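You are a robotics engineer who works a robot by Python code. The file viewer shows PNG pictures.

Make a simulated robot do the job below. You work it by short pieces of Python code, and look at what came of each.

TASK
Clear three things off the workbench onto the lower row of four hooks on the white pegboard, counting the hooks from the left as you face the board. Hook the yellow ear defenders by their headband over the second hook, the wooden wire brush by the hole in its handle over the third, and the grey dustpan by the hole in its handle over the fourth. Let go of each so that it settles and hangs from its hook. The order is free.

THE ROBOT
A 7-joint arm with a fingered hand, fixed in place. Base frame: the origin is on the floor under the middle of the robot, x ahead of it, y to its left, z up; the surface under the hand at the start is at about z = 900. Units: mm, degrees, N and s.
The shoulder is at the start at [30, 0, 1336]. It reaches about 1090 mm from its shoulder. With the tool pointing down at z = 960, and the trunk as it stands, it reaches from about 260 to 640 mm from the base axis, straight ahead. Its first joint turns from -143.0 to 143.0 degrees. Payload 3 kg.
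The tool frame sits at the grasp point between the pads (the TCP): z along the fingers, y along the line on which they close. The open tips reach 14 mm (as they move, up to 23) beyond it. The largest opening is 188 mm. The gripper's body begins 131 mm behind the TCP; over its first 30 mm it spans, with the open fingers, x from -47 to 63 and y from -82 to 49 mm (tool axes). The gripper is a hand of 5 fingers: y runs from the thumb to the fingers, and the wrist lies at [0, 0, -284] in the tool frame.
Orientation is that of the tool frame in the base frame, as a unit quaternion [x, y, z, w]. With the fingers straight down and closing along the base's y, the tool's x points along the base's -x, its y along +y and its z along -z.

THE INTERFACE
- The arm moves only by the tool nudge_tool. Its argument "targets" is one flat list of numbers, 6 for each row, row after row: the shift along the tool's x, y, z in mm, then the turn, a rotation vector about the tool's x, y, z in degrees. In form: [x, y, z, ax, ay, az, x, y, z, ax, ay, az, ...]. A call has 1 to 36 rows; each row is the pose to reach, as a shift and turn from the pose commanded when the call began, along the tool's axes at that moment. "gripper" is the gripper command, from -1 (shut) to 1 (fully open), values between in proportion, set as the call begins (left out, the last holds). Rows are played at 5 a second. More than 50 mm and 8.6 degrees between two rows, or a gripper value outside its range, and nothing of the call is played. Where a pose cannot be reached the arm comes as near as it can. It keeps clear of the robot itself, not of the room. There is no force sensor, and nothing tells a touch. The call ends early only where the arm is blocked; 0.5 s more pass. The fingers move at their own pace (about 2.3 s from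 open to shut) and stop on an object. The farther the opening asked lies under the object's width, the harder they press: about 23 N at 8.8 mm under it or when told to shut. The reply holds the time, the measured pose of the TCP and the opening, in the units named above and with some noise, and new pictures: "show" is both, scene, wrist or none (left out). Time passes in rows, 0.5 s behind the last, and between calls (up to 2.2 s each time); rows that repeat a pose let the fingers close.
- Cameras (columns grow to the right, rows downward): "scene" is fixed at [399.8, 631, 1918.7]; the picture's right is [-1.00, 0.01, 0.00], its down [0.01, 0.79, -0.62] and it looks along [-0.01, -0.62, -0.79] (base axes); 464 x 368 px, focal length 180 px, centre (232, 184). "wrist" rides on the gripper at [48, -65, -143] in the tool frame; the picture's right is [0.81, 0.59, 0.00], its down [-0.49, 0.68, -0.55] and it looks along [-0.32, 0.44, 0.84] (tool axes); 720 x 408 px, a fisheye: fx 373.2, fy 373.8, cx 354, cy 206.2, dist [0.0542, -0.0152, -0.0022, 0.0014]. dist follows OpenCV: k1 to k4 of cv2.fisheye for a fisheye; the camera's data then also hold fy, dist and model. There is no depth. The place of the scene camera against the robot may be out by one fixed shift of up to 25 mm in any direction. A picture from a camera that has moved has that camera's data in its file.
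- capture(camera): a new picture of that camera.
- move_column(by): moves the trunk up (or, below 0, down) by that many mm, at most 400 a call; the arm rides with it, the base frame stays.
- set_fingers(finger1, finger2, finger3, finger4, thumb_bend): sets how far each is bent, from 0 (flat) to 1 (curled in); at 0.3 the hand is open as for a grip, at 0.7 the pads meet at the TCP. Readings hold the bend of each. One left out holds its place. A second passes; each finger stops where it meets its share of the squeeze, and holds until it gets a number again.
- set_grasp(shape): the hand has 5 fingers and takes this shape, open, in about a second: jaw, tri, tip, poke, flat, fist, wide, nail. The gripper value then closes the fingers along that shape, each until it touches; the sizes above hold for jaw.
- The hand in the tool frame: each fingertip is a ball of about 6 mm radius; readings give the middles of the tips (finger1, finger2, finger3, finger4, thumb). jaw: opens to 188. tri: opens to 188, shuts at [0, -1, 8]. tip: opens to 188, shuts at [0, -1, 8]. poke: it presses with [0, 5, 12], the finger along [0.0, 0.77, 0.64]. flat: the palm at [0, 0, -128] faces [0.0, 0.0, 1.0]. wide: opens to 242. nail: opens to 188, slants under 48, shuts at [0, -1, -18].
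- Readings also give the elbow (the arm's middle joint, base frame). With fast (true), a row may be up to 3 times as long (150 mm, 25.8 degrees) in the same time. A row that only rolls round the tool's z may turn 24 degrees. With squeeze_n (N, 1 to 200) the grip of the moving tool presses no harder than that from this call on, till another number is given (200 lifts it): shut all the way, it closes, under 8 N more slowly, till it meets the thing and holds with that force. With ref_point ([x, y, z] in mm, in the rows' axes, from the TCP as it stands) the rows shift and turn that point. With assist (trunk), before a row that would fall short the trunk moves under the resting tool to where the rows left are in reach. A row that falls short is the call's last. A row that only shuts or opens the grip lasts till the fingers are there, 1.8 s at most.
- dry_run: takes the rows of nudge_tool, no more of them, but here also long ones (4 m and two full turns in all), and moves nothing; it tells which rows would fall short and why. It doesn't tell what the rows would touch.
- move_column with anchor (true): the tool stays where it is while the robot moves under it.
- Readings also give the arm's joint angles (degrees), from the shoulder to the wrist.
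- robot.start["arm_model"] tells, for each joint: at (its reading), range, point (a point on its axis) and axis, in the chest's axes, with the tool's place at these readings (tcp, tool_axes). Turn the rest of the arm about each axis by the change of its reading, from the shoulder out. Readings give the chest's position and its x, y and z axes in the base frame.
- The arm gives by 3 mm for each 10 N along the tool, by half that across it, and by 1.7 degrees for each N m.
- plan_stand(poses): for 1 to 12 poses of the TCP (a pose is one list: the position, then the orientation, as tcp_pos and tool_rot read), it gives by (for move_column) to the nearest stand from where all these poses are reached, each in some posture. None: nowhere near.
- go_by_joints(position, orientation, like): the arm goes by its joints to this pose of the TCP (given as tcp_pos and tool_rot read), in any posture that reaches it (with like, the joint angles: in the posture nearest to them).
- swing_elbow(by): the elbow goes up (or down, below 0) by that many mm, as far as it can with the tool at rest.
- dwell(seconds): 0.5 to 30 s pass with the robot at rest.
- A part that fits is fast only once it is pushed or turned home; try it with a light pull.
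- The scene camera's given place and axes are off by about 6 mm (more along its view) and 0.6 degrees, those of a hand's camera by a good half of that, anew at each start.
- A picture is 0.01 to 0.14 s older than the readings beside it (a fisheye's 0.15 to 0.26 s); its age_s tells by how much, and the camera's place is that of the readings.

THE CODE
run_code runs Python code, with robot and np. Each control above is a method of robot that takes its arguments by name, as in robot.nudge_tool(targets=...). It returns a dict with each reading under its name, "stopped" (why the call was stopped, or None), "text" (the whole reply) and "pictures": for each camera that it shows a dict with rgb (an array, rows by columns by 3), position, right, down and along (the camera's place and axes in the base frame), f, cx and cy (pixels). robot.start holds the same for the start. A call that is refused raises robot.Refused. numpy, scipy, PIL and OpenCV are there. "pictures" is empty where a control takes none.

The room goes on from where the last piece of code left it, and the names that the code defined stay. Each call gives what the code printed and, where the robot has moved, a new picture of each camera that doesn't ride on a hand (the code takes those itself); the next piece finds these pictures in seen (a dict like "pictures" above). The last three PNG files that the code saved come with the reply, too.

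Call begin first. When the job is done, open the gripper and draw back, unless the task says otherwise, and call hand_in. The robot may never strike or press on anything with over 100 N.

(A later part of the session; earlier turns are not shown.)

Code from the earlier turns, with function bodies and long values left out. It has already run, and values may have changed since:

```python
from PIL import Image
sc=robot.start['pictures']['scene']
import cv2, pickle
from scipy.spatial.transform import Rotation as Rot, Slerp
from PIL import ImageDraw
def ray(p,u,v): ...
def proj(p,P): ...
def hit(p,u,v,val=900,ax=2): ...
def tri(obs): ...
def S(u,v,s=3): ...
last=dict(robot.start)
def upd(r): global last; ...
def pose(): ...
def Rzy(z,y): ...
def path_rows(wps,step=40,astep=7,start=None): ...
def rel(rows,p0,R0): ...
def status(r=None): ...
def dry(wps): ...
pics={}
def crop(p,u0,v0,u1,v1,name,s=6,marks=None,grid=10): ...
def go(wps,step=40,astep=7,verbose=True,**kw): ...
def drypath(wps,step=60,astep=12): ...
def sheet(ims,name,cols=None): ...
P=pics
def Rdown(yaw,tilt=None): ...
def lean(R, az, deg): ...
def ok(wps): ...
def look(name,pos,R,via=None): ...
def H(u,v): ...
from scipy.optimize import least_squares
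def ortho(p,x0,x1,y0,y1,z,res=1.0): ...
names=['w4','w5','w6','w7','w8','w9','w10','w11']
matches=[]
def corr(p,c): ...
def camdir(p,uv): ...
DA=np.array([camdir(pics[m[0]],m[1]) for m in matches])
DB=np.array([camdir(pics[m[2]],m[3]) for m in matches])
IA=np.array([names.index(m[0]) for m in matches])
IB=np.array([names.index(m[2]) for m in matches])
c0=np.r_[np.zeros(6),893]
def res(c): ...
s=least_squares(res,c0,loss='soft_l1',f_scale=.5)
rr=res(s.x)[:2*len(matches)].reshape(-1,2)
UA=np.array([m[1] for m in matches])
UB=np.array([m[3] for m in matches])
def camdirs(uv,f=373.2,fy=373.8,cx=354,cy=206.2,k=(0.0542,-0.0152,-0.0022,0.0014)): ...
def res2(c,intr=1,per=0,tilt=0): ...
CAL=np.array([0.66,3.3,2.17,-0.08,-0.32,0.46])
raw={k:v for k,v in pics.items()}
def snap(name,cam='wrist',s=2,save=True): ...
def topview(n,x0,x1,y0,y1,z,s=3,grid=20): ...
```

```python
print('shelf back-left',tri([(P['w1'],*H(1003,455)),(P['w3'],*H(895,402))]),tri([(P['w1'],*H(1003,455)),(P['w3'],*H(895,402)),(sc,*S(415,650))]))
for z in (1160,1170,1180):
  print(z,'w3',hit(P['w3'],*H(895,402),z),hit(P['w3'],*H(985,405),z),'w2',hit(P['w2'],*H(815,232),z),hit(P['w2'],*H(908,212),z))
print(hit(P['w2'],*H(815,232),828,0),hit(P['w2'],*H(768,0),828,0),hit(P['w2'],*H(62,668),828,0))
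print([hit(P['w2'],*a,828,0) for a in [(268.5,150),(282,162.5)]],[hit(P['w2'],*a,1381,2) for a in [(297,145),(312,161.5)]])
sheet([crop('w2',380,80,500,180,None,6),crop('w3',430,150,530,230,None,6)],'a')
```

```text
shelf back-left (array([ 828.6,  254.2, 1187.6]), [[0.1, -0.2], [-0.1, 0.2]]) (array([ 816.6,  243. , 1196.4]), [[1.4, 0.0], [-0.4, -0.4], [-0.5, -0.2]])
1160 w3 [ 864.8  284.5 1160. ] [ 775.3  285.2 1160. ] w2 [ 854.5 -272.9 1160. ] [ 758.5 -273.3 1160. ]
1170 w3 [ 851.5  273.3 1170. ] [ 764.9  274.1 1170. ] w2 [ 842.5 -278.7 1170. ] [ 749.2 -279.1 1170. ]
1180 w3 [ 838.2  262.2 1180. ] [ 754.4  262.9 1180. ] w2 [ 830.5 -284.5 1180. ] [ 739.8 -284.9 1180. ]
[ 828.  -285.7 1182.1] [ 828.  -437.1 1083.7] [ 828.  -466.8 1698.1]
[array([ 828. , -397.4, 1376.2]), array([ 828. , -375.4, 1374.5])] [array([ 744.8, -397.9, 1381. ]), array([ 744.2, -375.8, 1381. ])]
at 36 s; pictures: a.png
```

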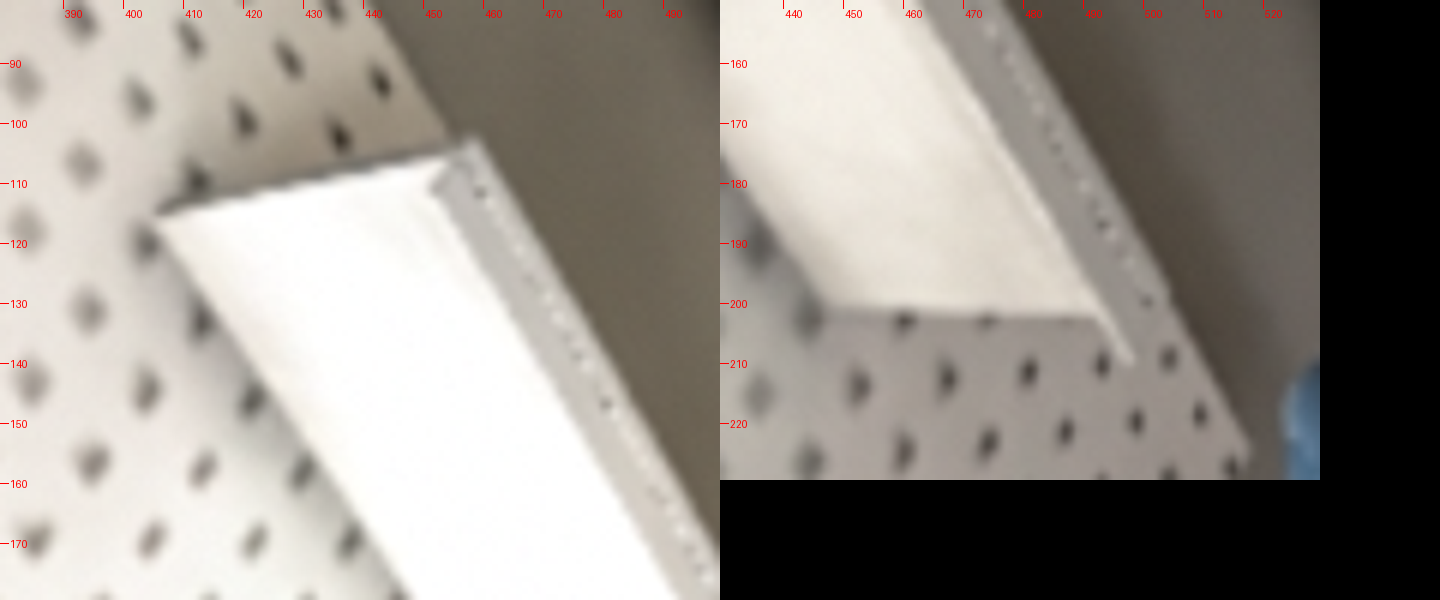

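```python
AM=robot.start['arm_model']; Q0=np.array(AM['at']); RNG=np.array(AM['range']); AP=np.array(AM['point']); AA=np.array(AM['axis'])
T0=np.array(AM['tcp']); TR0=Rot.from_matrix(np.array(AM['tool_axes']).T)
def fk(q,chest_z):
    p=T0.copy(); R=TR0.as_matrix(); d=np.radians(np.array(q)-Q0)
    for i in range(6,-1,-1):
        M=cv2.Rodrigues(AA[i]*d[i])[0]; p=AP[i]+M@(p-AP[i]); R=M@R
    return p+[0.8,-0.1,chest_z],Rot.from_matrix(R)
print(last['chest position'],fk(last['joint angles'],last['chest position'][2]),last['tcp_pos'])
for q,cz,pp in (([56.4,30.8,3.2,4.7,0.3,22.9,-28.0],1421.3,[328.9,-541.3,1042.1]),([0.0,2.6,-0.3,32.1,2.5,-0.5,-91.5],1421.3,[584.2,-1.3,1402.0]),([9.7,11.7,29.9,8.3,-5.5,22.7,-153.4],1421.3,[557.2,-418.5,1450.2])):
    print(fk(q,cz)[0]-pp)
def ik(p,R,cz=None,q0=None,tries=6,margin=1):
    best=None; rs=np.random.RandomState(0)
    for t in range(tries):
        q=np.array(q0 if (q0 is not None and t==0) else [-np.degrees(np.arctan2(p[1],p[0])),rs.uniform(0,30),rs.uniform(-10,10),rs.uniform(0,30),rs.uniform(-60,60),rs.uniform(-20,30),rs.uniform(-120,120)],float)
        x0=np.r_[np.clip(q,RNG[:,0]+margin+.1,RNG[:,1]-margin-.1),1300 if cz is None else cz]
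        def f(x):
            a,b=fk(x[:7],x[7] if cz is None else cz); return np.r_[a-p,np.degrees((b*R.inv()).as_rotvec())*5,(x[:7]-x0[:7])*1e-3]
        s_=least_squares(f,x0,bounds=(np.r_[RNG[:,0]+margin,978],np.r_[RNG[:,1]-margin,1467]),max_nfev=60)
        e=np.linalg.norm(s_.fun[:6])
        if best is None or e<best[0]: best=(e,s_.x)
        if e<.5: break
    return best
def stand(poses): return robot.plan_stand(poses=[list(map(float,p))+R.as_quat().tolist() for p,R in poses])['text']
for rad,z in ((660,932),(690,932),(720,932),(750,932),(640,952)):
    for ln in (0,10,20,30):
        R=lean(Rdown(0),0,ln); e,x=ik(np.array([rad,0,z]),R)
        print(rad,ln,round(e,1),x,stand([([rad,0,z],R)]))
```

```text
[-0.5, 0.2, 1441.9] (array([ 279.4, -214.9, 1217.6]), Rotation.from_matrix(array([[-0.3, -0.9, -0. ],
                            [-0.9,  0.3, -0. ],
                            [ 0. ,  0. , -1. ]]))) [399.7, -149.6, 1100.3]
[-57.1  92.8  -9.7]
[-171.3   -3.    85.9]
[ -3.3  65.6 -17.3]
660 0 29.4 [  -2.6   27.2    1.3   -4.9   -0.4   38.   -90.1 1100.6] by: -100.0
660 10 0.0 [  -6.1   24.7    3.6   -0.2   -1.8   32.2  -91.4 1091. ] by: 0.0
660 20 0.0 [  10.8   23.2  -13.2   20.7 -149.9   -2.4   76.4 1129.2] by: 0.0
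660 30 0.0 [  -6.9   26.1   -4.5   18.2  -90.6    2.1   15.2 1191.3] by: 0.0
690 0 50.8 [  -2.6   27.2    1.3   -5.1   -0.4   37.3  -90.1 1096.2] by: None
690 10 15.8 [  -2.6   27.2    1.3   -5.1   -0.4   35.6  -90.1 1092. ] by: -100.0
690 20 0.0 [ -11.9   23.7    7.8    3.4   -3.8   24.9  -93.4 1101.7] by: 0.0
690 30 0.0 [  -5.7   26.8   -3.5   18.3 -118.5    2.    40.3 1189.1] by: 0.0
720 0 72.2 [  -2.6   27.2    1.3   -5.1   -0.4   36.3  -90.1 1094. ] by: None
720 10 37.4 [  -2.6   27.2    1.3   -5.1   -0.4   34.6  -90.1 1088.5] by: -100.0
720 20 3.1 [  -2.6   27.2    1.3   -5.1   -0.4   32.9  -90.1 1080.6] by: 0.0
720 30 0.0 [ -14.9   29.8    7.5   15.2 -161.1    0.1   71.  1217. ] by: 0.0
750 0 93.7 [  -2.6   27.2    1.3   -5.1   -0.4   35.3  -90.1 1091.1] by: None
750 10 59.2 [  -2.6   27.2    1.3   -5.1   -0.4   33.6  -90.1 1084.3] by: None
750 20 25.2 [  -2.6   27.2    1.3   -5.1   -0.4   31.9  -90.1 1075.1] by: -100.0
750 30 0.0 [   0.3   25.6   -0.8    0.4   -0.3   23.9  -88.7 1091.6] by: 0.0
640 0 15.4 [  -2.6   27.2    1.3   -4.4   -0.4   38.   -90.1 1128. ] by: 0.0
640 10 0.0 [ -11.8   22.6    7.6    3.9   -5.3   28.7  -92.9 1110.3] by: 0.0
640 20 0.0 [   1.1   25.3   -7.9   21.4 -133.4    0.5   58.  1209.3] by: 0.0
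640 30 0.0 [  -6.5   25.7   -5.1   18.   -73.7    2.1   -0.8 1214.5] by: 0.0
at 36 s; pictures: scene
```

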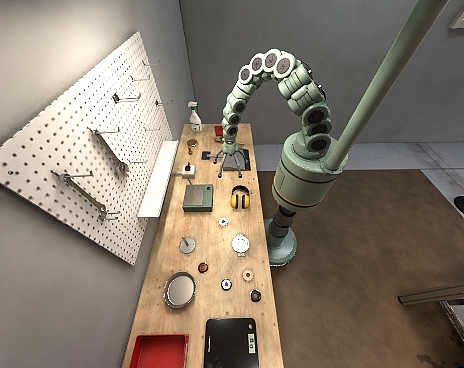

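```python
go([([430,-150,1250],Rdown(0))])
ims=[]
for b in (0.0,0.1,0.2,0.3,0.4,0.5,0.6,0.65):
    r=upd(robot.set_fingers(finger1=b,finger2=b,finger3=b,finger4=b,thumb_bend=b))
    print(b,r['bend'],r['fingertips'],r['width'])
    if b in (0.0,0.2,0.5,0.65): ims.append(Image.fromarray(snap('f%d'%(b*100),save=False)['rgb']))
r=upd(robot.set_grasp(shape='tri')); print(r['bend'],r['fingertips'])
r=go([pose()],gripper=-0.77); upd(robot.dwell(seconds=1.5)); print(last['bend'],last['fingertips'],last['width'])
ims.append(Image.fromarray(snap('ftri',save=False)['rgb']))
r=upd(robot.set_grasp(shape='tip')); print(r['bend'],r['fingertips'])
r=go([pose()],gripper=-0.77); upd(robot.dwell(seconds=1.5)); print(last['bend'],last['fingertips'],last['width'])
ims.append(Image.fromarray(snap('ftip',save=False)['rgb']))
sheet(ims,'a',2)
```

```text
t 38.4 pos [429.8, -149.7, 1249.3] z [0.004, 0.0, -1.0] y [0.0, 1.0, 0.0] w 187.8 J [0.1, 8.9, 27.0, 24.4, -57.4, 19.6, -83.3] trunk [-465.0, 25.0] stopped None
0.0 [0.0, 0.0, 0.0, 0.0, 0.0] [[136.2, -44.0, -17.7], [83.8, 114.4, -17.3], [-83.3, 115.1, -17.4], [-135.9, -44.5, -17.1], [0.0, -140.0, -17.4]] 151.2
0.1 [0.1, 0.1, 0.1, 0.1, 0.07] [[123.1, -40.0, -6.7], [77.2, 104.8, -8.1], [-75.8, 105.0, -7.7], [-123.1, -39.7, -6.8], [0.4, -129.2, -7.7]] 137.0
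0.2 [0.2, 0.2, 0.2, 0.2, 0.13] [[110.3, -36.3, 1.0], [68.5, 92.8, 0.4], [-68.2, 93.2, 0.5], [-110.6, -36.4, 1.4], [-0.5, -115.0, -0.6]] 120.8
0.3 [0.3, 0.3, 0.3, 0.3, 0.3] [[94.6, -31.2, 7.4], [58.9, 80.4, 7.8], [-59.0, 82.3, 7.5], [-94.3, -30.9, 7.7], [-0.2, -101.9, 6.8]] 103.5
0.4 [0.38, 0.37, 0.37, 0.38, 0.34] [[76.8, -24.5, 8.6], [48.5, 67.1, 8.0], [-49.0, 67.0, 7.5], [-78.8, -25.8, 8.0], [-0.1, -94.0, 7.0]] 87.9
0.5 [0.5, 0.5, 0.5, 0.5, 0.49] [[49.8, -16.7, 7.9], [31.6, 43.0, 7.8], [-30.8, 42.9, 8.1], [-51.4, -16.2, 8.4], [-0.2, -55.2, 8.1]] 48.0
0.6 [0.6, 0.6, 0.6, 0.6, 0.6] [[28.5, -9.5, 7.8], [16.7, 24.1, 7.9], [-18.4, 24.0, 7.8], [-29.7, -9.2, 7.6], [-0.8, -30.9, 8.4]] 20.1
0.65 [0.65, 0.65, 0.65, 0.65, 0.65] [[18.7, -6.2, 7.8], [10.7, 14.6, 8.0], [-10.7, 15.5, 7.6], [-17.5, -6.2, 7.8], [-0.1, -18.8, 8.6]] 6.5
[0.0, 0.31, 0.31, 0.0, 0.33] [[138.2, -45.3, -18.0], [57.8, 79.8, 7.8], [-58.2, 79.7, 7.9], [-136.9, -44.5, -18.1], [-0.2, -99.2, 8.4]]
t 51.4 pos [429.5, -149.9, 1249.2] z [0.002, 0.002, -1.0] y [-0.004, 1.0, 0.002] w 22.7 J [0.1, 8.9, 27.0, 24.3, -57.4, 19.6, -83.5] trunk [-465.0, 25.0] stopped None
[0.0, 0.65, 0.65, 0.0, 0.65] [[138.8, -45.1, -18.0], [9.5, 13.7, 7.2], [-10.5, 14.5, 8.0], [-138.8, -44.8, -19.2], [0.0, -17.4, 8.6]] 22.2
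[0.0, 0.3, 0.31, 0.0, 0.33] [[138.8, -45.1, -18.0], [58.0, 79.7, 8.4], [-58.0, 80.0, 8.4], [-138.8, -44.8, -19.2], [-0.6, -99.0, 8.8]]
t 57.2 pos [429.5, -149.8, 1249.2] z [0.002, 0.004, -1.0] y [-0.004, 1.0, 0.004] w 19.0 J [0.1, 8.9, 27.0, 24.3, -57.4, 19.6, -83.5] trunk [-465.0, 25.0] stopped None
[0.0, 0.65, 0.65, 0.0, 0.65] [[137.2, -44.7, -16.9], [10.1, 13.5, 6.7], [-10.0, 14.3, 8.1], [-136.6, -44.0, -17.8], [0.1, -17.2, 7.1]] 22.0
at 59 s; pictures: scene, a.png
```

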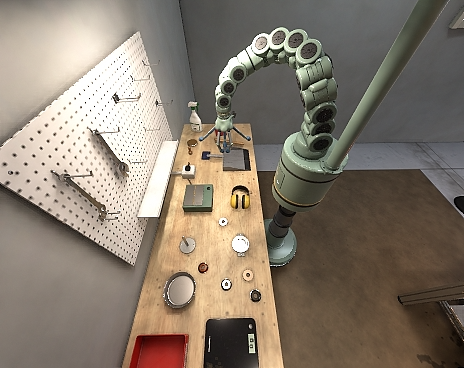

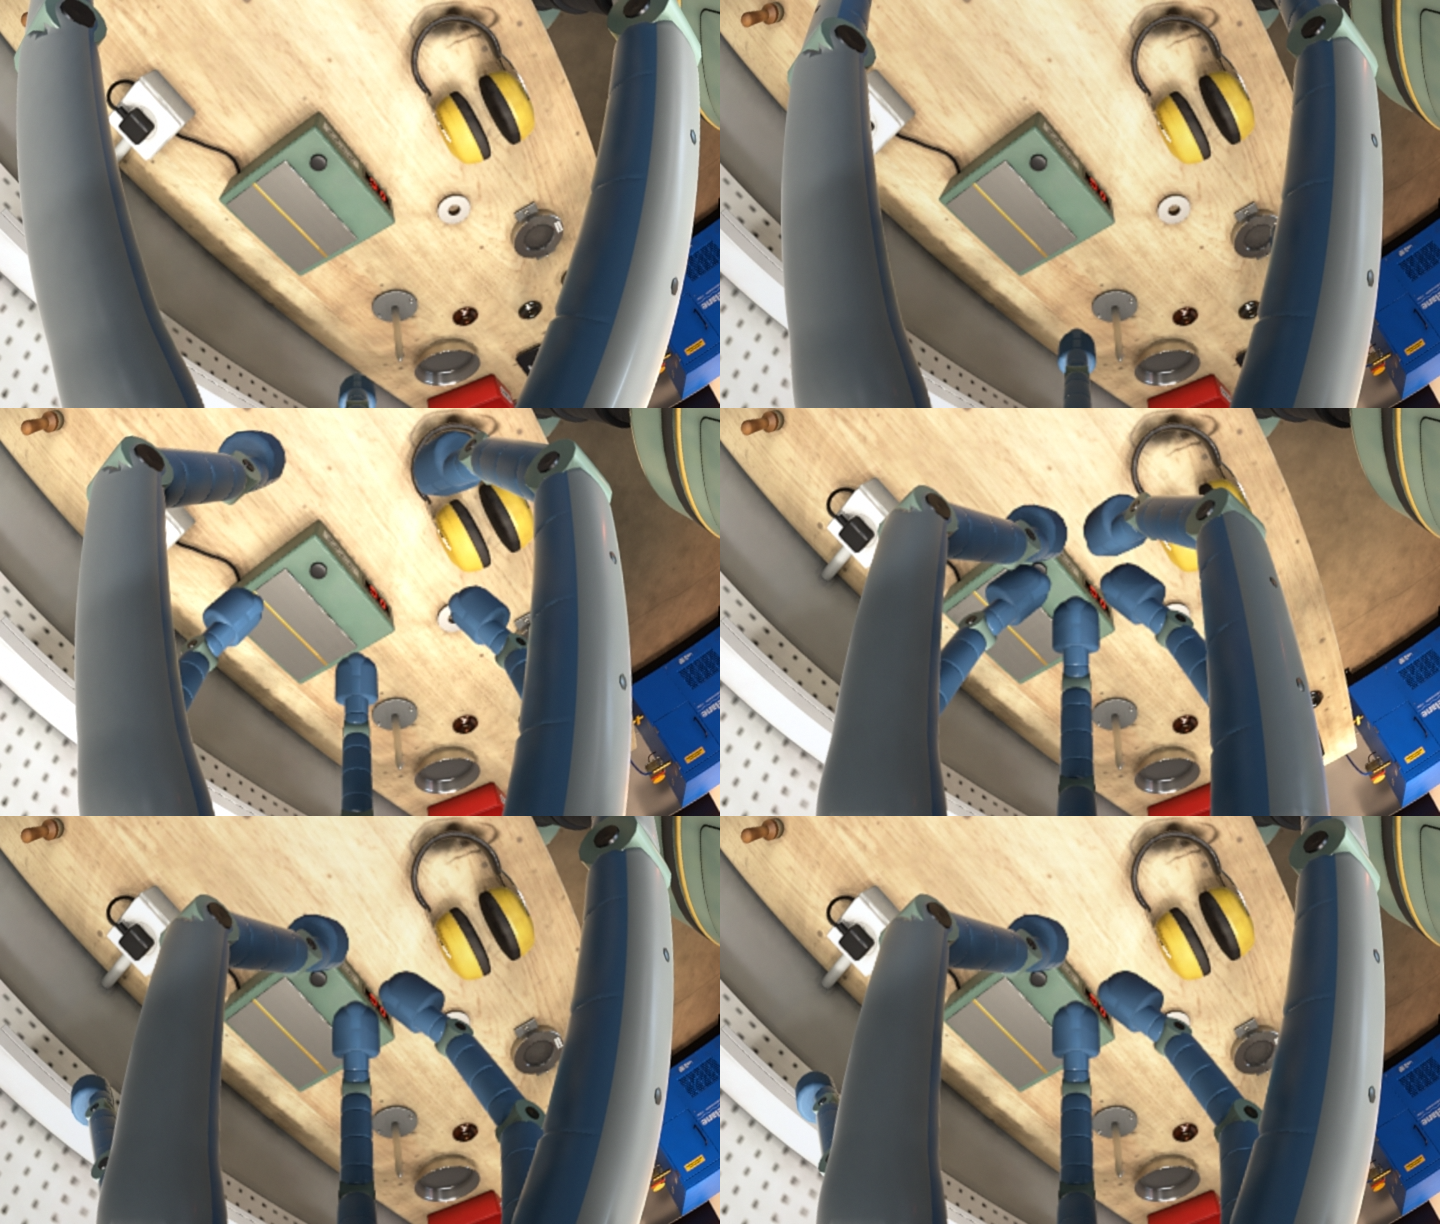

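```python
EH=np.array([np.cos(np.radians(-54)),np.sin(np.radians(-54)),0]); 
G=Rot.from_matrix(np.stack([EH,np.cross([0,0,1],EH),[0,0,1]],1))   # grip frame in tool frame
def RG(eh,z):
    z=np.array(z,float); z/=np.linalg.norm(z); x=np.array(eh,float); x-=z*(x@z); x/=np.linalg.norm(x)
    return Rot.from_matrix(np.stack([x,np.cross(z,x),z],1))*G.inv()
def Rphi(phi,yaw=0):
    a=np.radians(phi); return Rot.from_euler('z',yaw,degrees=True)*RG([np.sin(a),0,np.cos(a)],[np.cos(a),0,-np.sin(a)])
# thumb knuckle and pad joint, from the picture
for n,uv in (('ftri',(215,100)),('ftri',(306,133)),('f50',(148,48)),('f50',(250,58))):
    p=pics[n]; t,R=p['tcp']; o,d=ray(p,*uv); o=R.inv().apply(o-t); d=R.inv().apply(d); print(n,o+d*(6-o[0])/d[0])
print('upper hooks',[hit(sc,*S(u,v),822,0) for u,v in [(178,530),(280,400),(352,300),(400,240),(436,194)]], hit(sc,*S(388,487),822,0))
upd(robot.set_grasp(shape='jaw'))
p0=np.array([450,-150,1300.])
go([(p0,Rdown(-80)),(p0,Rdown(-160)),(p0,Rdown(-234))])
for wp in ([([630,-134,1400],Rphi(65))],[([630,-134,1400],Rphi(65)),([660,-134,1350],Rphi(30)),([680,-134,1330],Rphi(0))],[([630,-134,1400],Rphi(65)),([690,-397,1375],Rphi(65))],[([630,-134,1400],Rphi(65)),([690,-397,1375],Rphi(55)),([760,-397,1320],Rphi(0))]):
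    print(ok(wp))
```

```text
ftri [  6.  -60.8 -62.6]
ftri [  6.  -33.8 -30.4]
f50 [  6.  -78.5 -69.8]
f50 [  6.  -63.3 -24.1]
upper hooks [array([ 822. ,  337.5, 1580.5]), array([ 822. ,  160.1, 1577.9]), array([ 822. ,  -38.4, 1581.4]), array([ 822. , -218.4, 1578.7]), array([ 822. , -399.9, 1577.1])] [ 822.    91.1 1383.6]
t 67.2 pos [451.4, -150.2, 1300.9] z [0.001, -0.003, -1.0] y [-0.809, -0.588, 0.001] w 187.4 J [19.3, 10.2, 0.2, 23.2, -0.7, 18.9, 124.9] trunk [-465.0, 25.0] stopped None
True
True
would fall short: row 9 (row 9: the arm can't take that pose from this posture; short by 42.0 mm and 0.0 degrees; no clear posture reaches the last pose from here; it does with the tool turned by [-2.0, -15.0, -1.0] degrees about the base axes; with assist the robot looks for a place from which the rows are in reach)
fingertips at the last pose, as now bent (base frame): [[766.0, -454.0, 1401.0], [665.0, -491.0, 1354.0], [602.0, -396.0, 1325.0], [664.0, -300.0, 1354.0], [766.0, -337.0, 1402.0]]
False
True
at 67 s; pictures: scene
```

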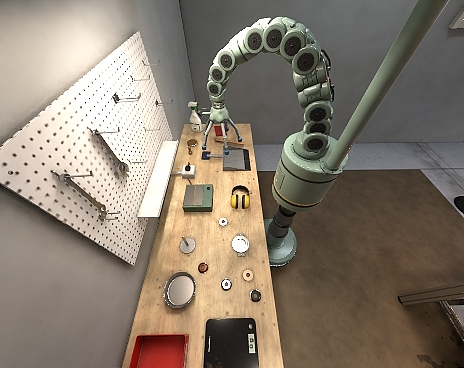

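```python
look('h1',[630,-134,1390],Rphi(65))
look('h2',[670,-80,1350],Rphi(30))
look('h3',[680,-170,1300],Rphi(0))
```

```text
t 68.8 pos [629.4, -135.0, 1389.2] z [0.422, 0.002, -0.907] y [-0.734, -0.586, -0.343] w 187.4 J [14.1, 11.0, 2.1, 19.0, 4.8, 15.7, 124.3] trunk [-465.0, 25.0] stopped None
t 70.7 pos [669.8, -79.3, 1351.4] z [0.862, -0.002, -0.506] y [-0.411, -0.587, -0.698] w 187.4 J [7.9, 10.2, 18.0, 32.1, -9.5, -11.7, 111.6] trunk [-465.0, 25.0] stopped None
t 72.8 pos [680.7, -170.9, 1298.9] z [1.0, 0.004, 0.005] y [0.006, -0.588, -0.809] w 187.4 J [20.2, 23.3, 21.3, 29.2, -59.1, -28.1, 127.3] trunk [-465.0, 25.0] stopped None
at 73 s; pictures: scene, h1.png, h2.png, h3.png
```

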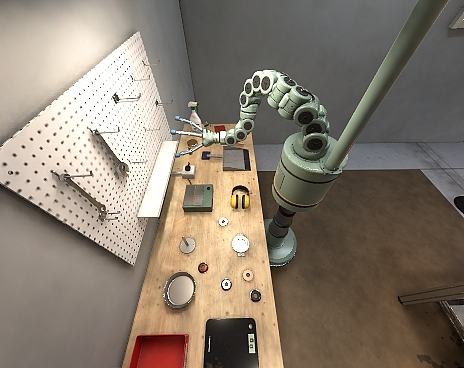

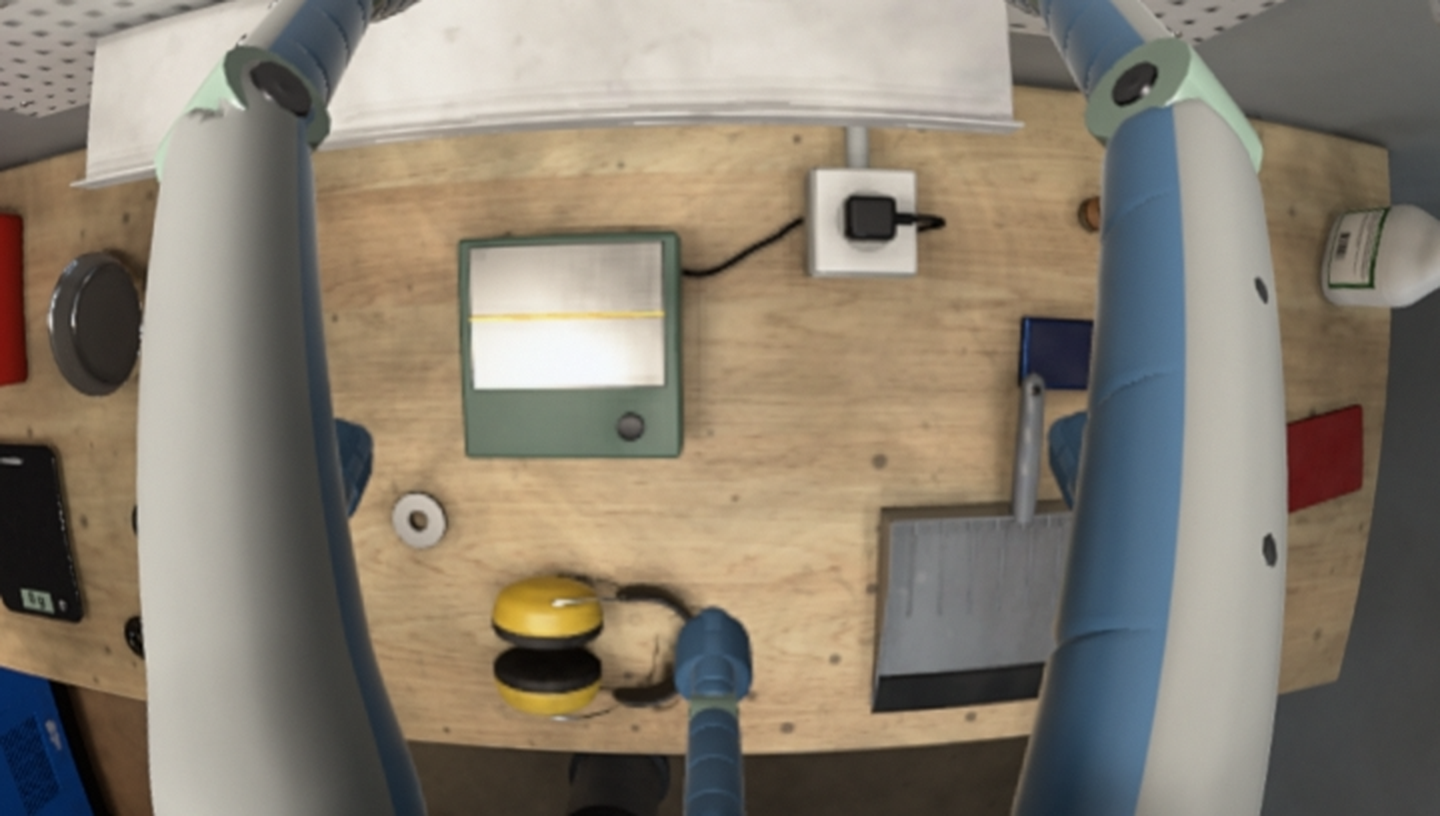

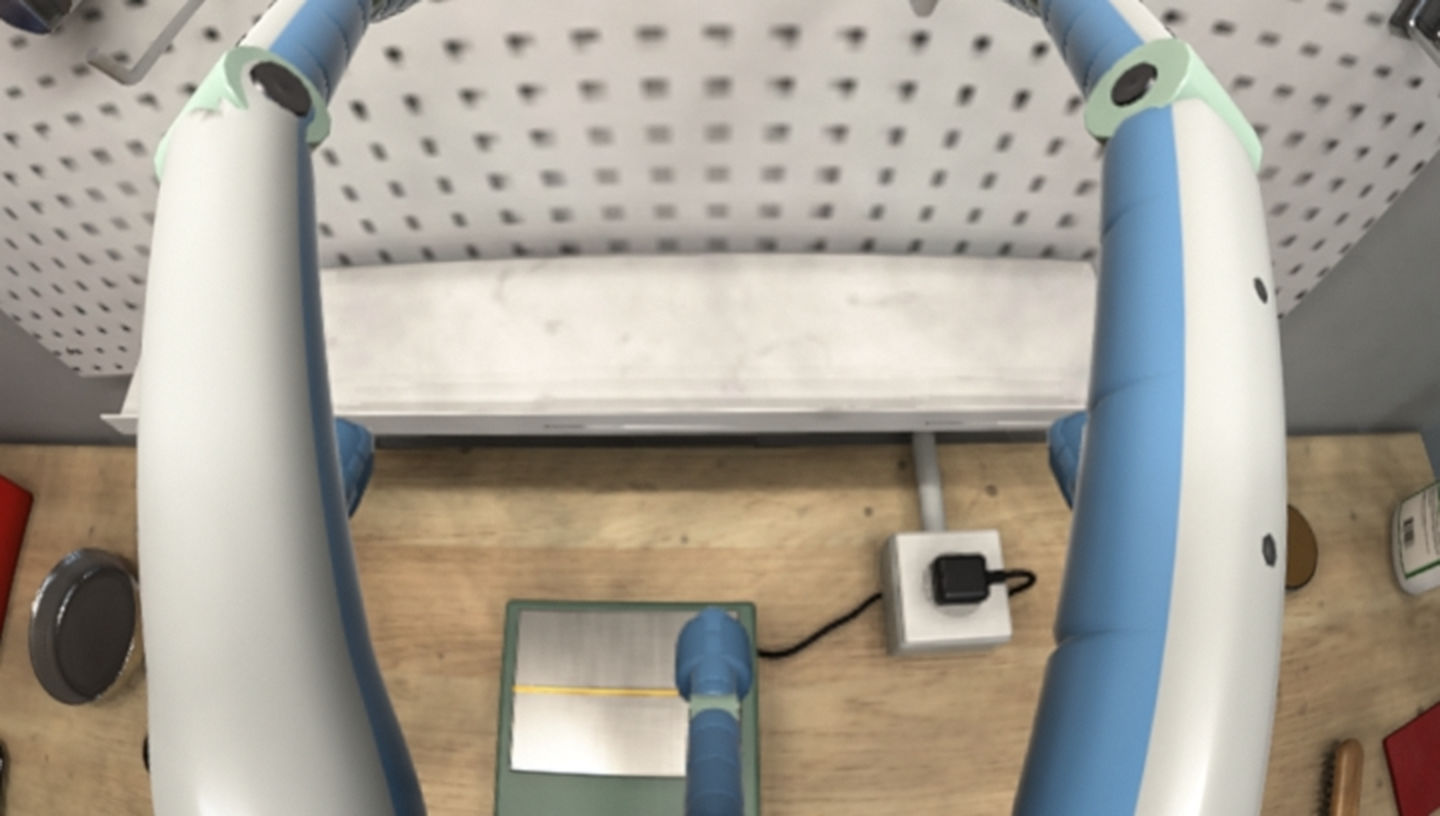

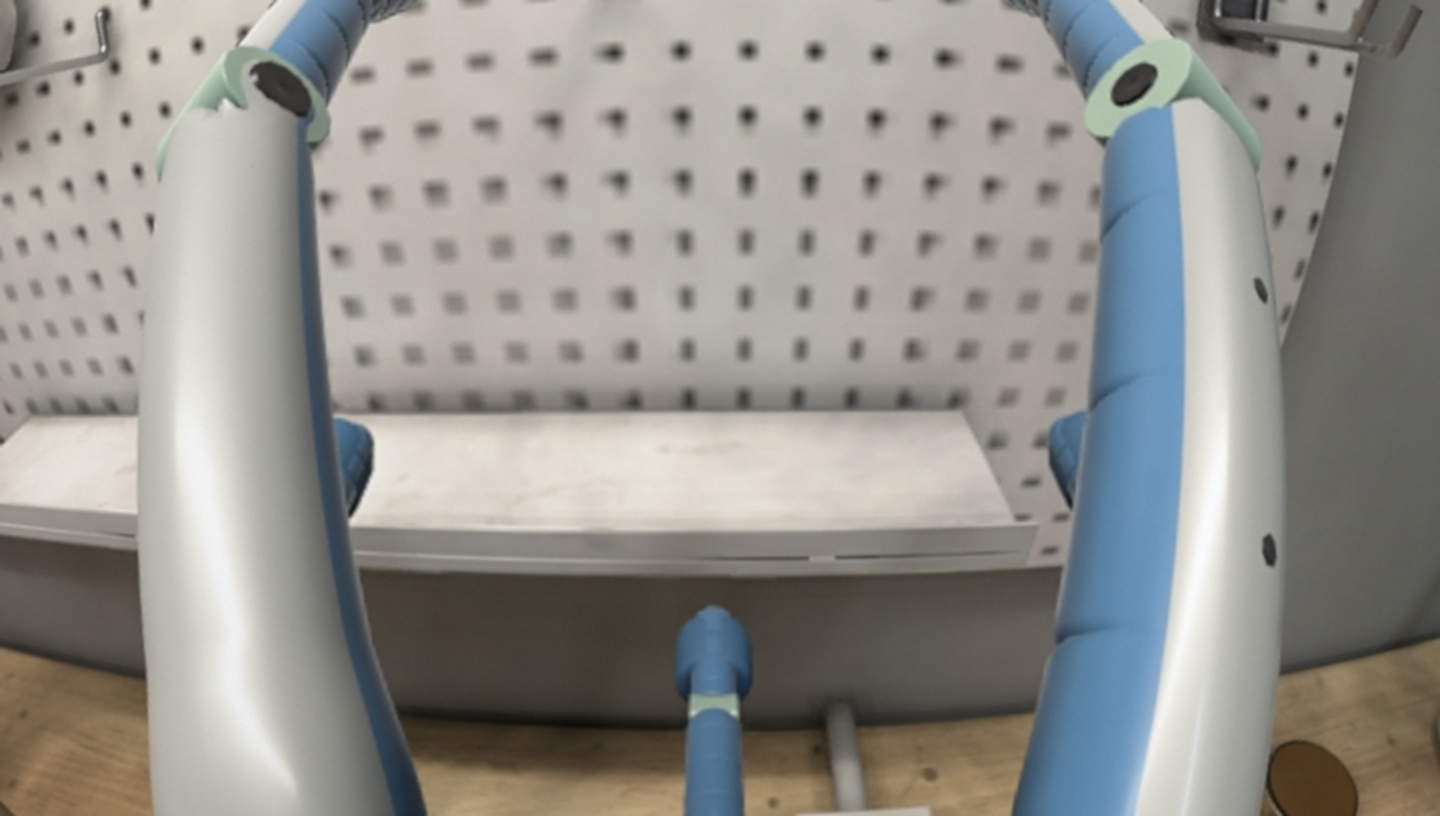

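```python
look('h4',[690,-190,1400],Rphi(5))
look('h5',[690,-80,1410],Rphi(5))
look('h6',[680,-134,1450],Rphi(35))
```

```text
t 74.4 pos [689.6, -189.5, 1400.4] z [0.996, -0.003, -0.089] y [-0.073, -0.589, -0.805] w 187.4 J [23.1, 15.5, 23.8, 30.7, -55.9, -19.6, 127.2] trunk [-465.0, 25.0] stopped None
t 76.0 pos [691.2, -80.3, 1409.2] z [0.996, 0.001, -0.093] y [-0.074, -0.588, -0.805] w 187.4 J [13.4, 14.1, 24.2, 34.4, -39.3, -22.8, 111.7] trunk [-465.0, 25.0] stopped None
t 78.0 pos [679.9, -132.9, 1451.0] z [0.825, 0.003, -0.566] y [-0.455, -0.59, -0.667] w 187.4 J [9.7, 7.0, 15.2, 26.9, -3.6, -0.5, 112.5] trunk [-465.0, 25.0] stopped None
at 79 s; pictures: scene, h4.png, h5.png, h6.png
```

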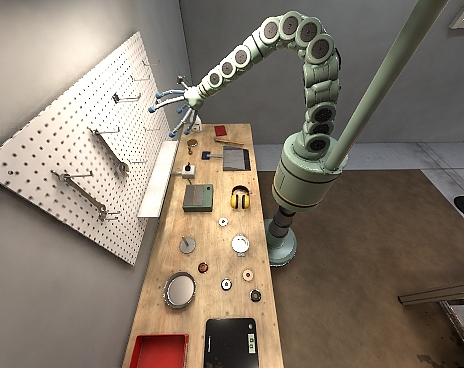

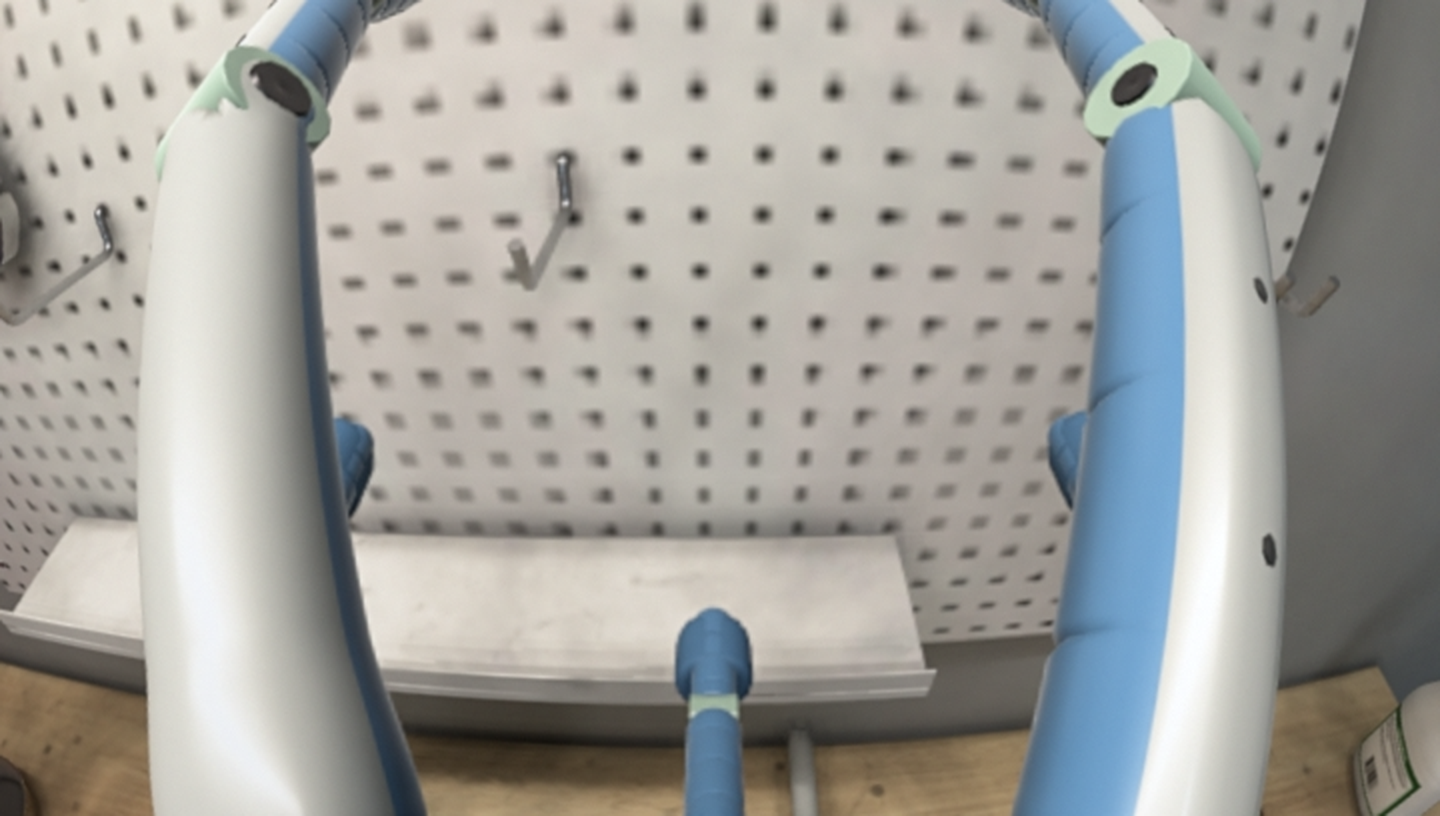

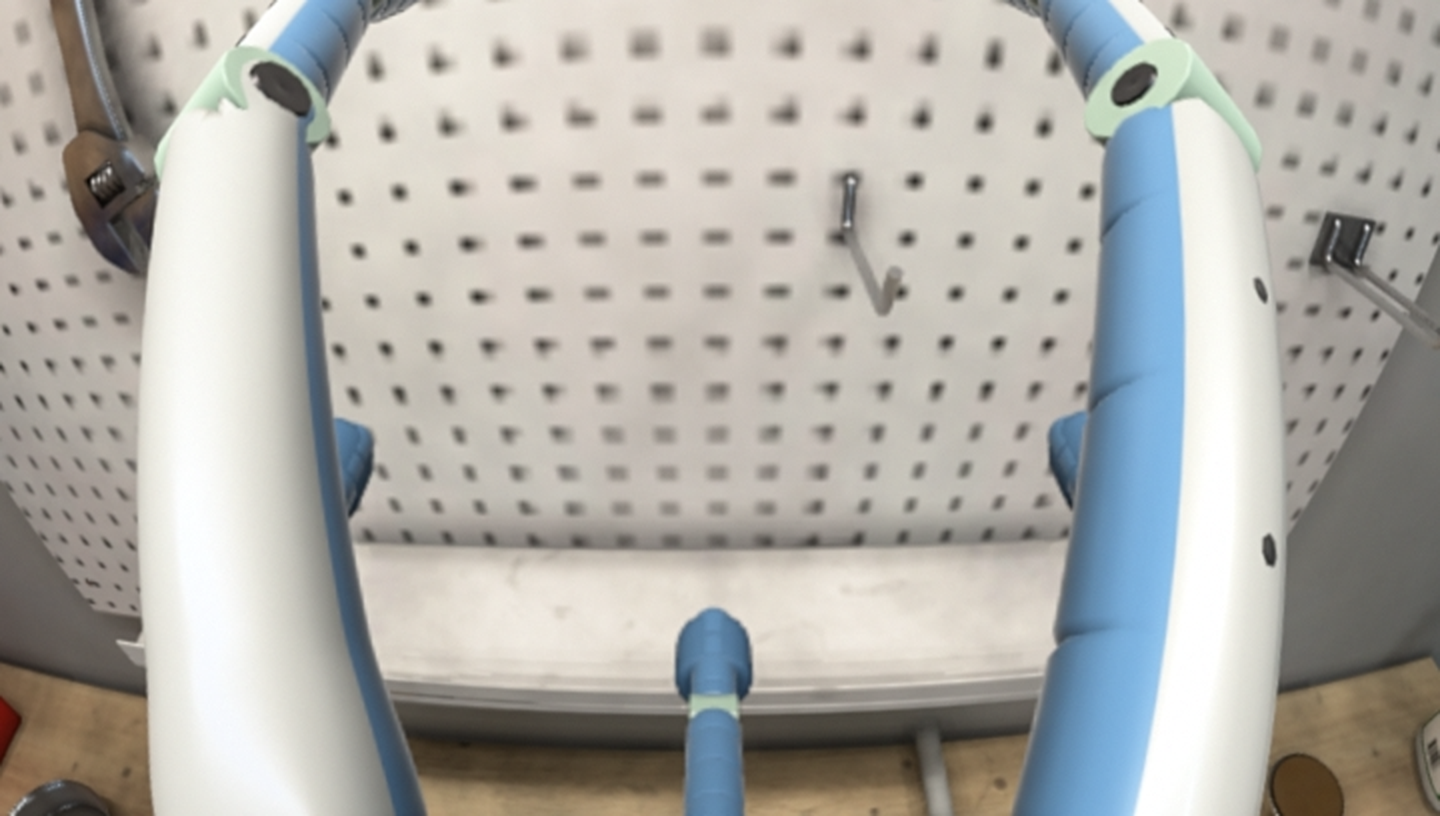

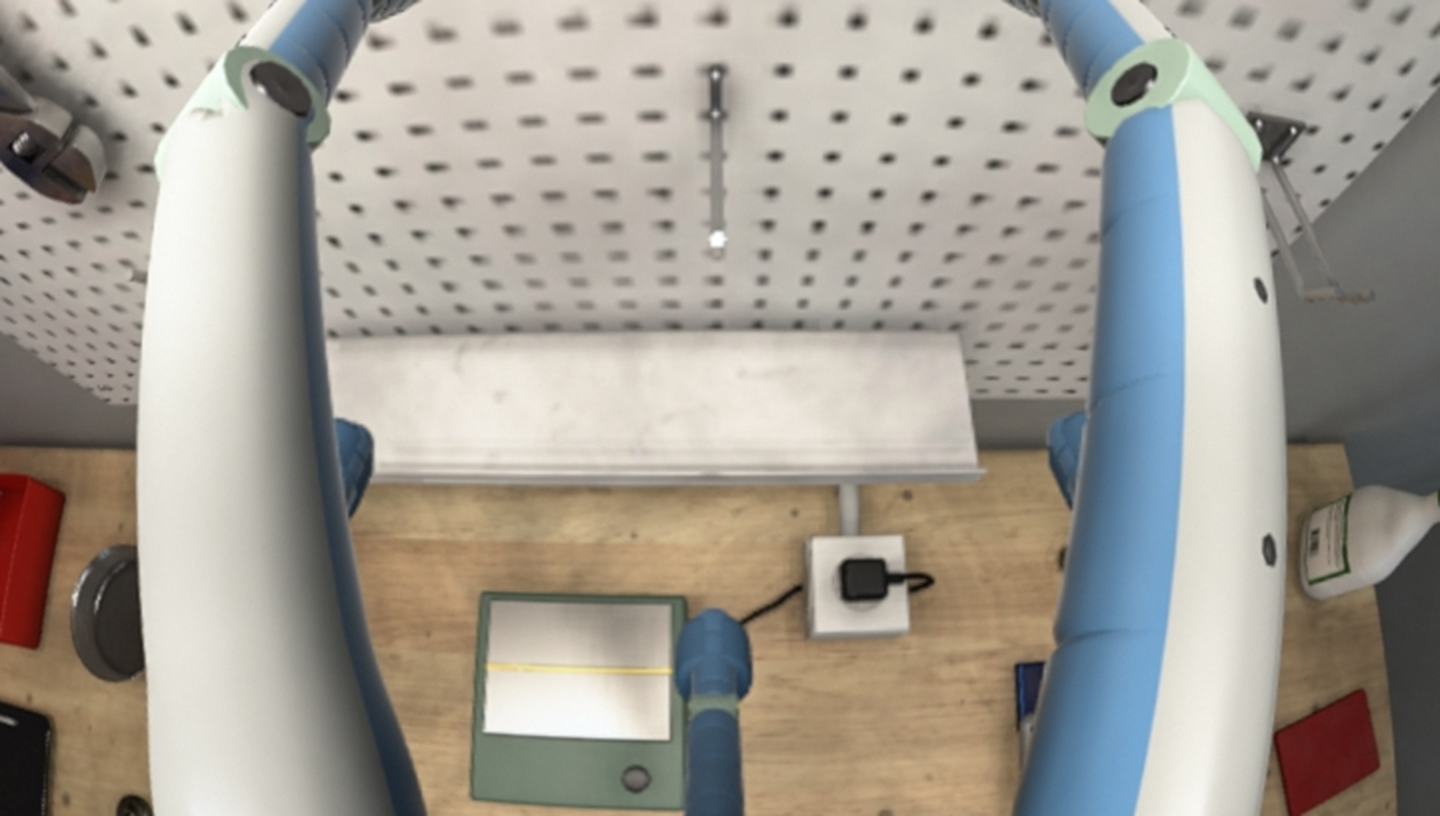

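```python
look('h7',[680,-390,1450],Rphi(35))
look('h8',[695,-460,1410],Rphi(5))
look('h9',[695,-320,1400],Rphi(5))
sheet([crop('h4',240,70,320,150,None,6),crop('h5',395,80,475,160,None,6),crop('h6',320,55,400,135,None,6)],'a',3)
```

```text
t 80.5 pos [677.1, -392.4, 1448.2] z [0.813, 0.003, -0.582] y [-0.472, -0.582, -0.662] w 187.4 J [6.1, 16.6, 27.8, 7.8, 17.7, 18.8, 75.1] trunk [-465.0, 25.0] stopped None
t 83.1 pos [696.3, -458.0, 1411.1] z [0.996, -0.006, -0.085] y [-0.072, -0.586, -0.807] w 187.4 J [11.4, 27.3, 31.0, 7.1, 86.3, 23.2, 29.6] trunk [-465.0, 25.0] stopped None
t 84.9 pos [695.7, -320.0, 1401.0] z [0.997, -0.001, -0.082] y [-0.067, -0.588, -0.806] w 187.4 J [17.7, 17.9, 31.0, 21.5, 91.8, 17.0, -17.5] trunk [-465.0, 25.0] stopped None
at 85 s; pictures: scene, h8.png, h9.png, a.png
```

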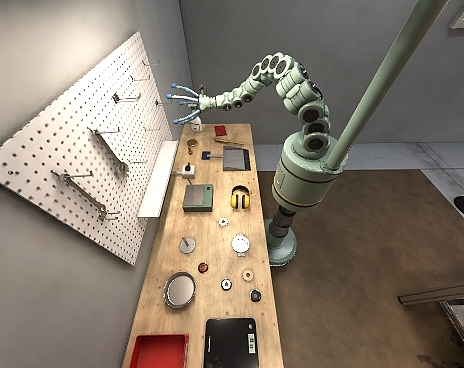

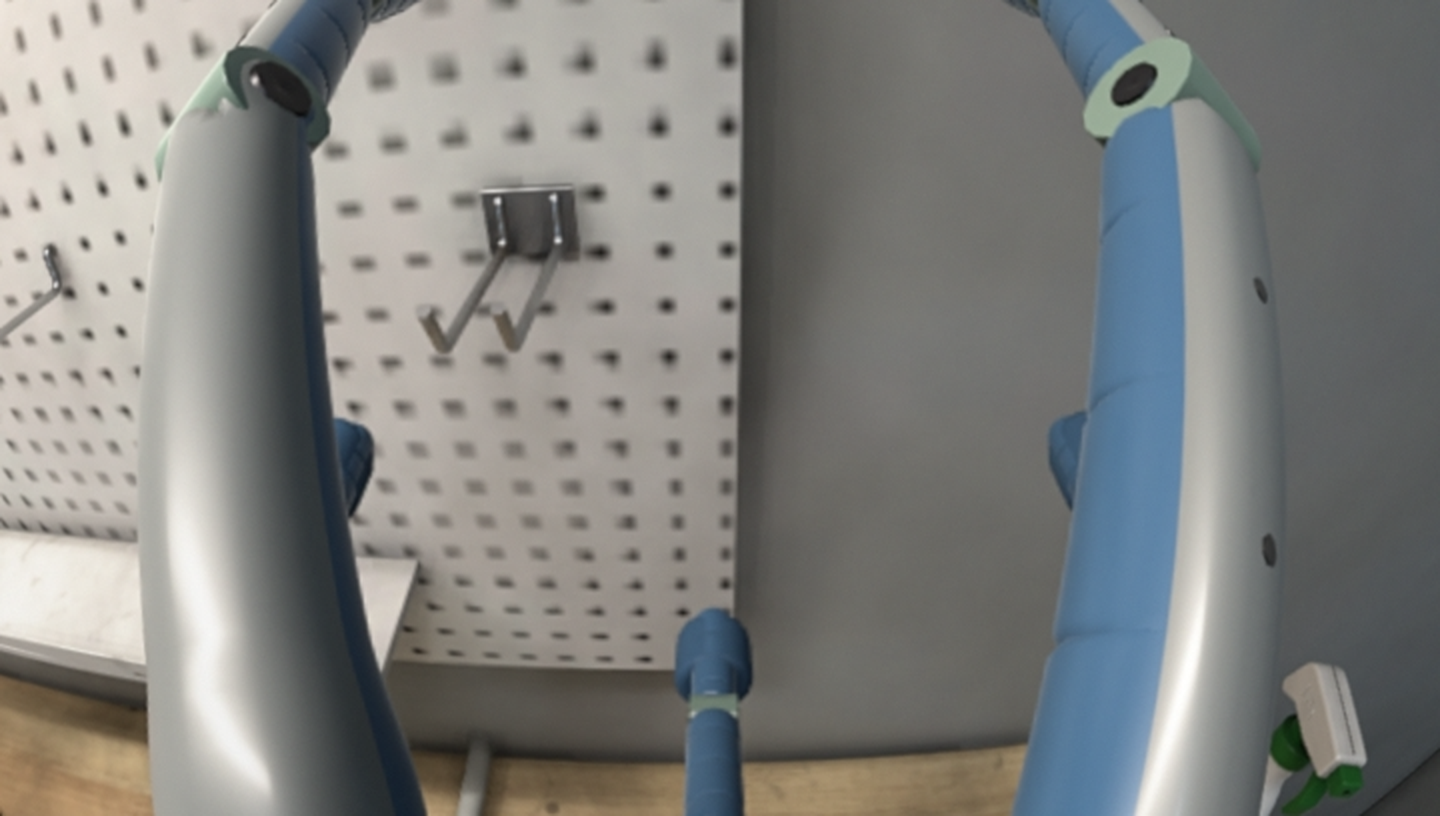

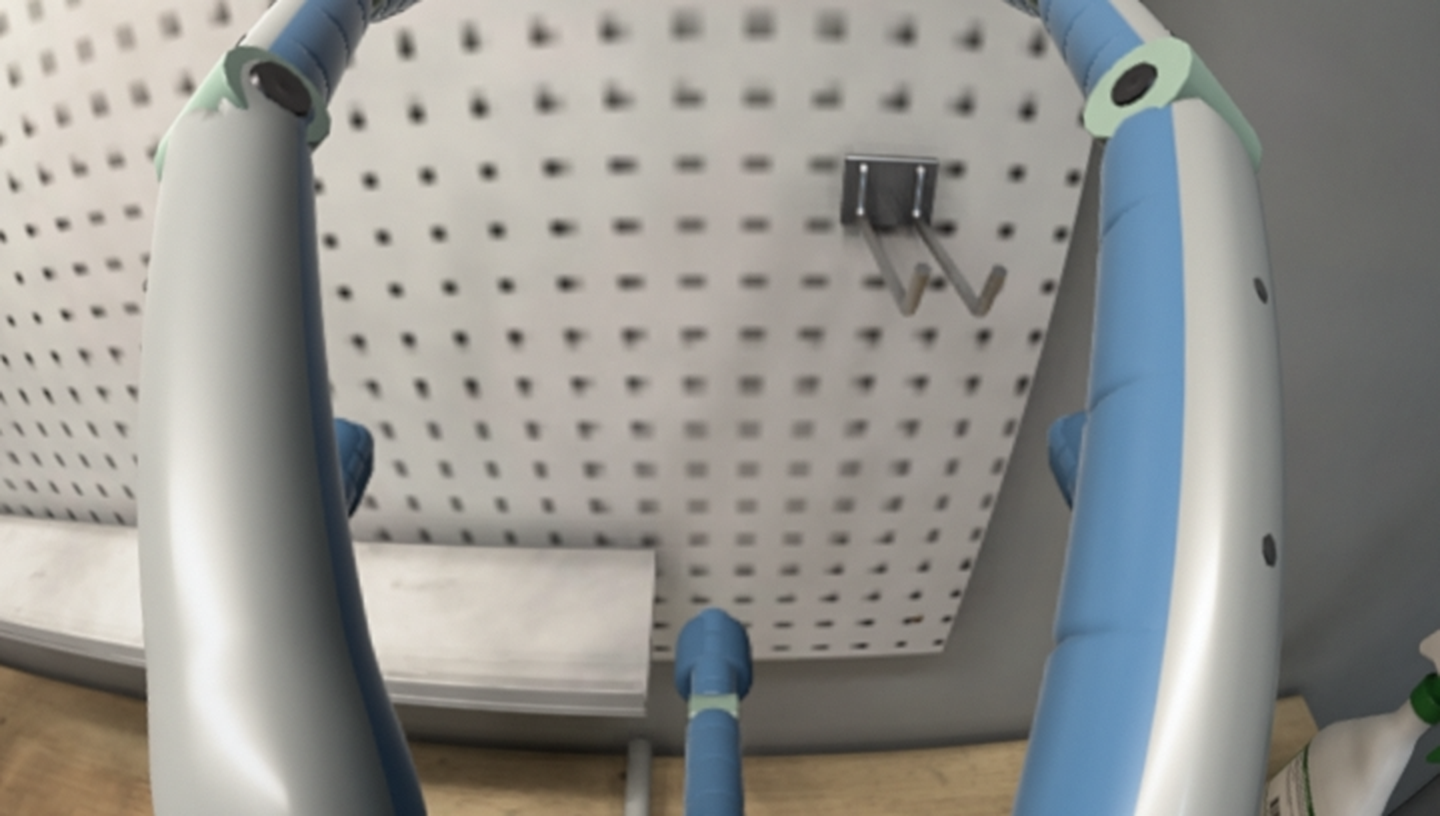

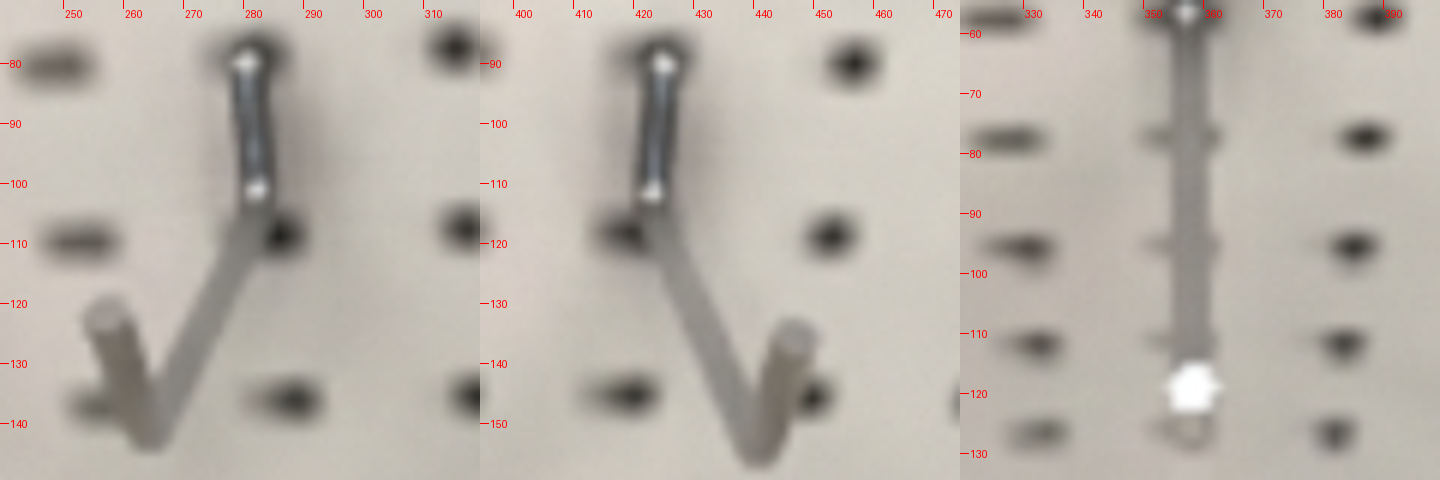

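```python
print('h3 tip',tri([(P['h4'],257.0,122.1),(P['h5'],446.7,135.7),(P['h6'],358.2,119.2)]))
print('h3 bend',tri([(P['h4'],264.3,141.6),(P['h5'],441.0,154.3),(P['h6'],357.9,126)]))
print('h3 root',tri([(P['h4'],282.2,102.3),(P['h5'],423.2,112.8),(P['h6'],357.3,57.5)]))
print('shelf back right',tri([(P['h4'],*H(895,535)),(P['h6'],*H(958,333)),(P['h9'],*H(655,549)),(P['h3'],*H(962,410)),(P['h8'],*H(418,560))]))
print('lip top right',tri([(P['h4'],*H(937,670)),(P['h6'],*H(987,470)),(P['h3'],*H(1038,522)),(P['h1'],*H(1023,125))]))
print('lip bottom right',tri([(P['h4'],*H(928,695)),(P['h3'],*H(1027,567)),(P['h9'],*H(645,715))]))
sheet([crop('h8',200,110,290,190,None,6),crop('h9',420,90,510,170,None,6),crop('h7',310,50,400,140,None,6)],'a',3)
```

```text
h3 tip (array([ 742.2, -133.2, 1401.3]), [[0.9, -0.3], [-0.3, -0.3], [-0.6, 0.6]])
h3 bend (array([ 748.7, -133.4, 1384.9]), [[-0.0, 0.1], [0.2, -0.0], [-0.1, -0.1]])
h3 root (array([ 815.9, -133.2, 1382.4]), [[0.1, 0.4], [0.3, -0.3], [-0.4, -0.1]])
shelf back right (array([ 826.5, -289.6, 1186.1]), [[0.9, 1.3], [0.3, -0.4], [0.7, 0.3], [-1.6, -0.3], [-0.6, -0.7]])
lip top right (array([ 729.9, -290. , 1199.9]), [[1.1, 1.4], [0.2, -0.3], [-1.2, -1.1], [-0.4, -0.1]])
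lip bottom right (array([ 728.5, -289.7, 1179.8]), [[0.8, 1.4], [-2.2, -2.4], [0.9, 0.7]])
at 85 s; pictures: a.png
```

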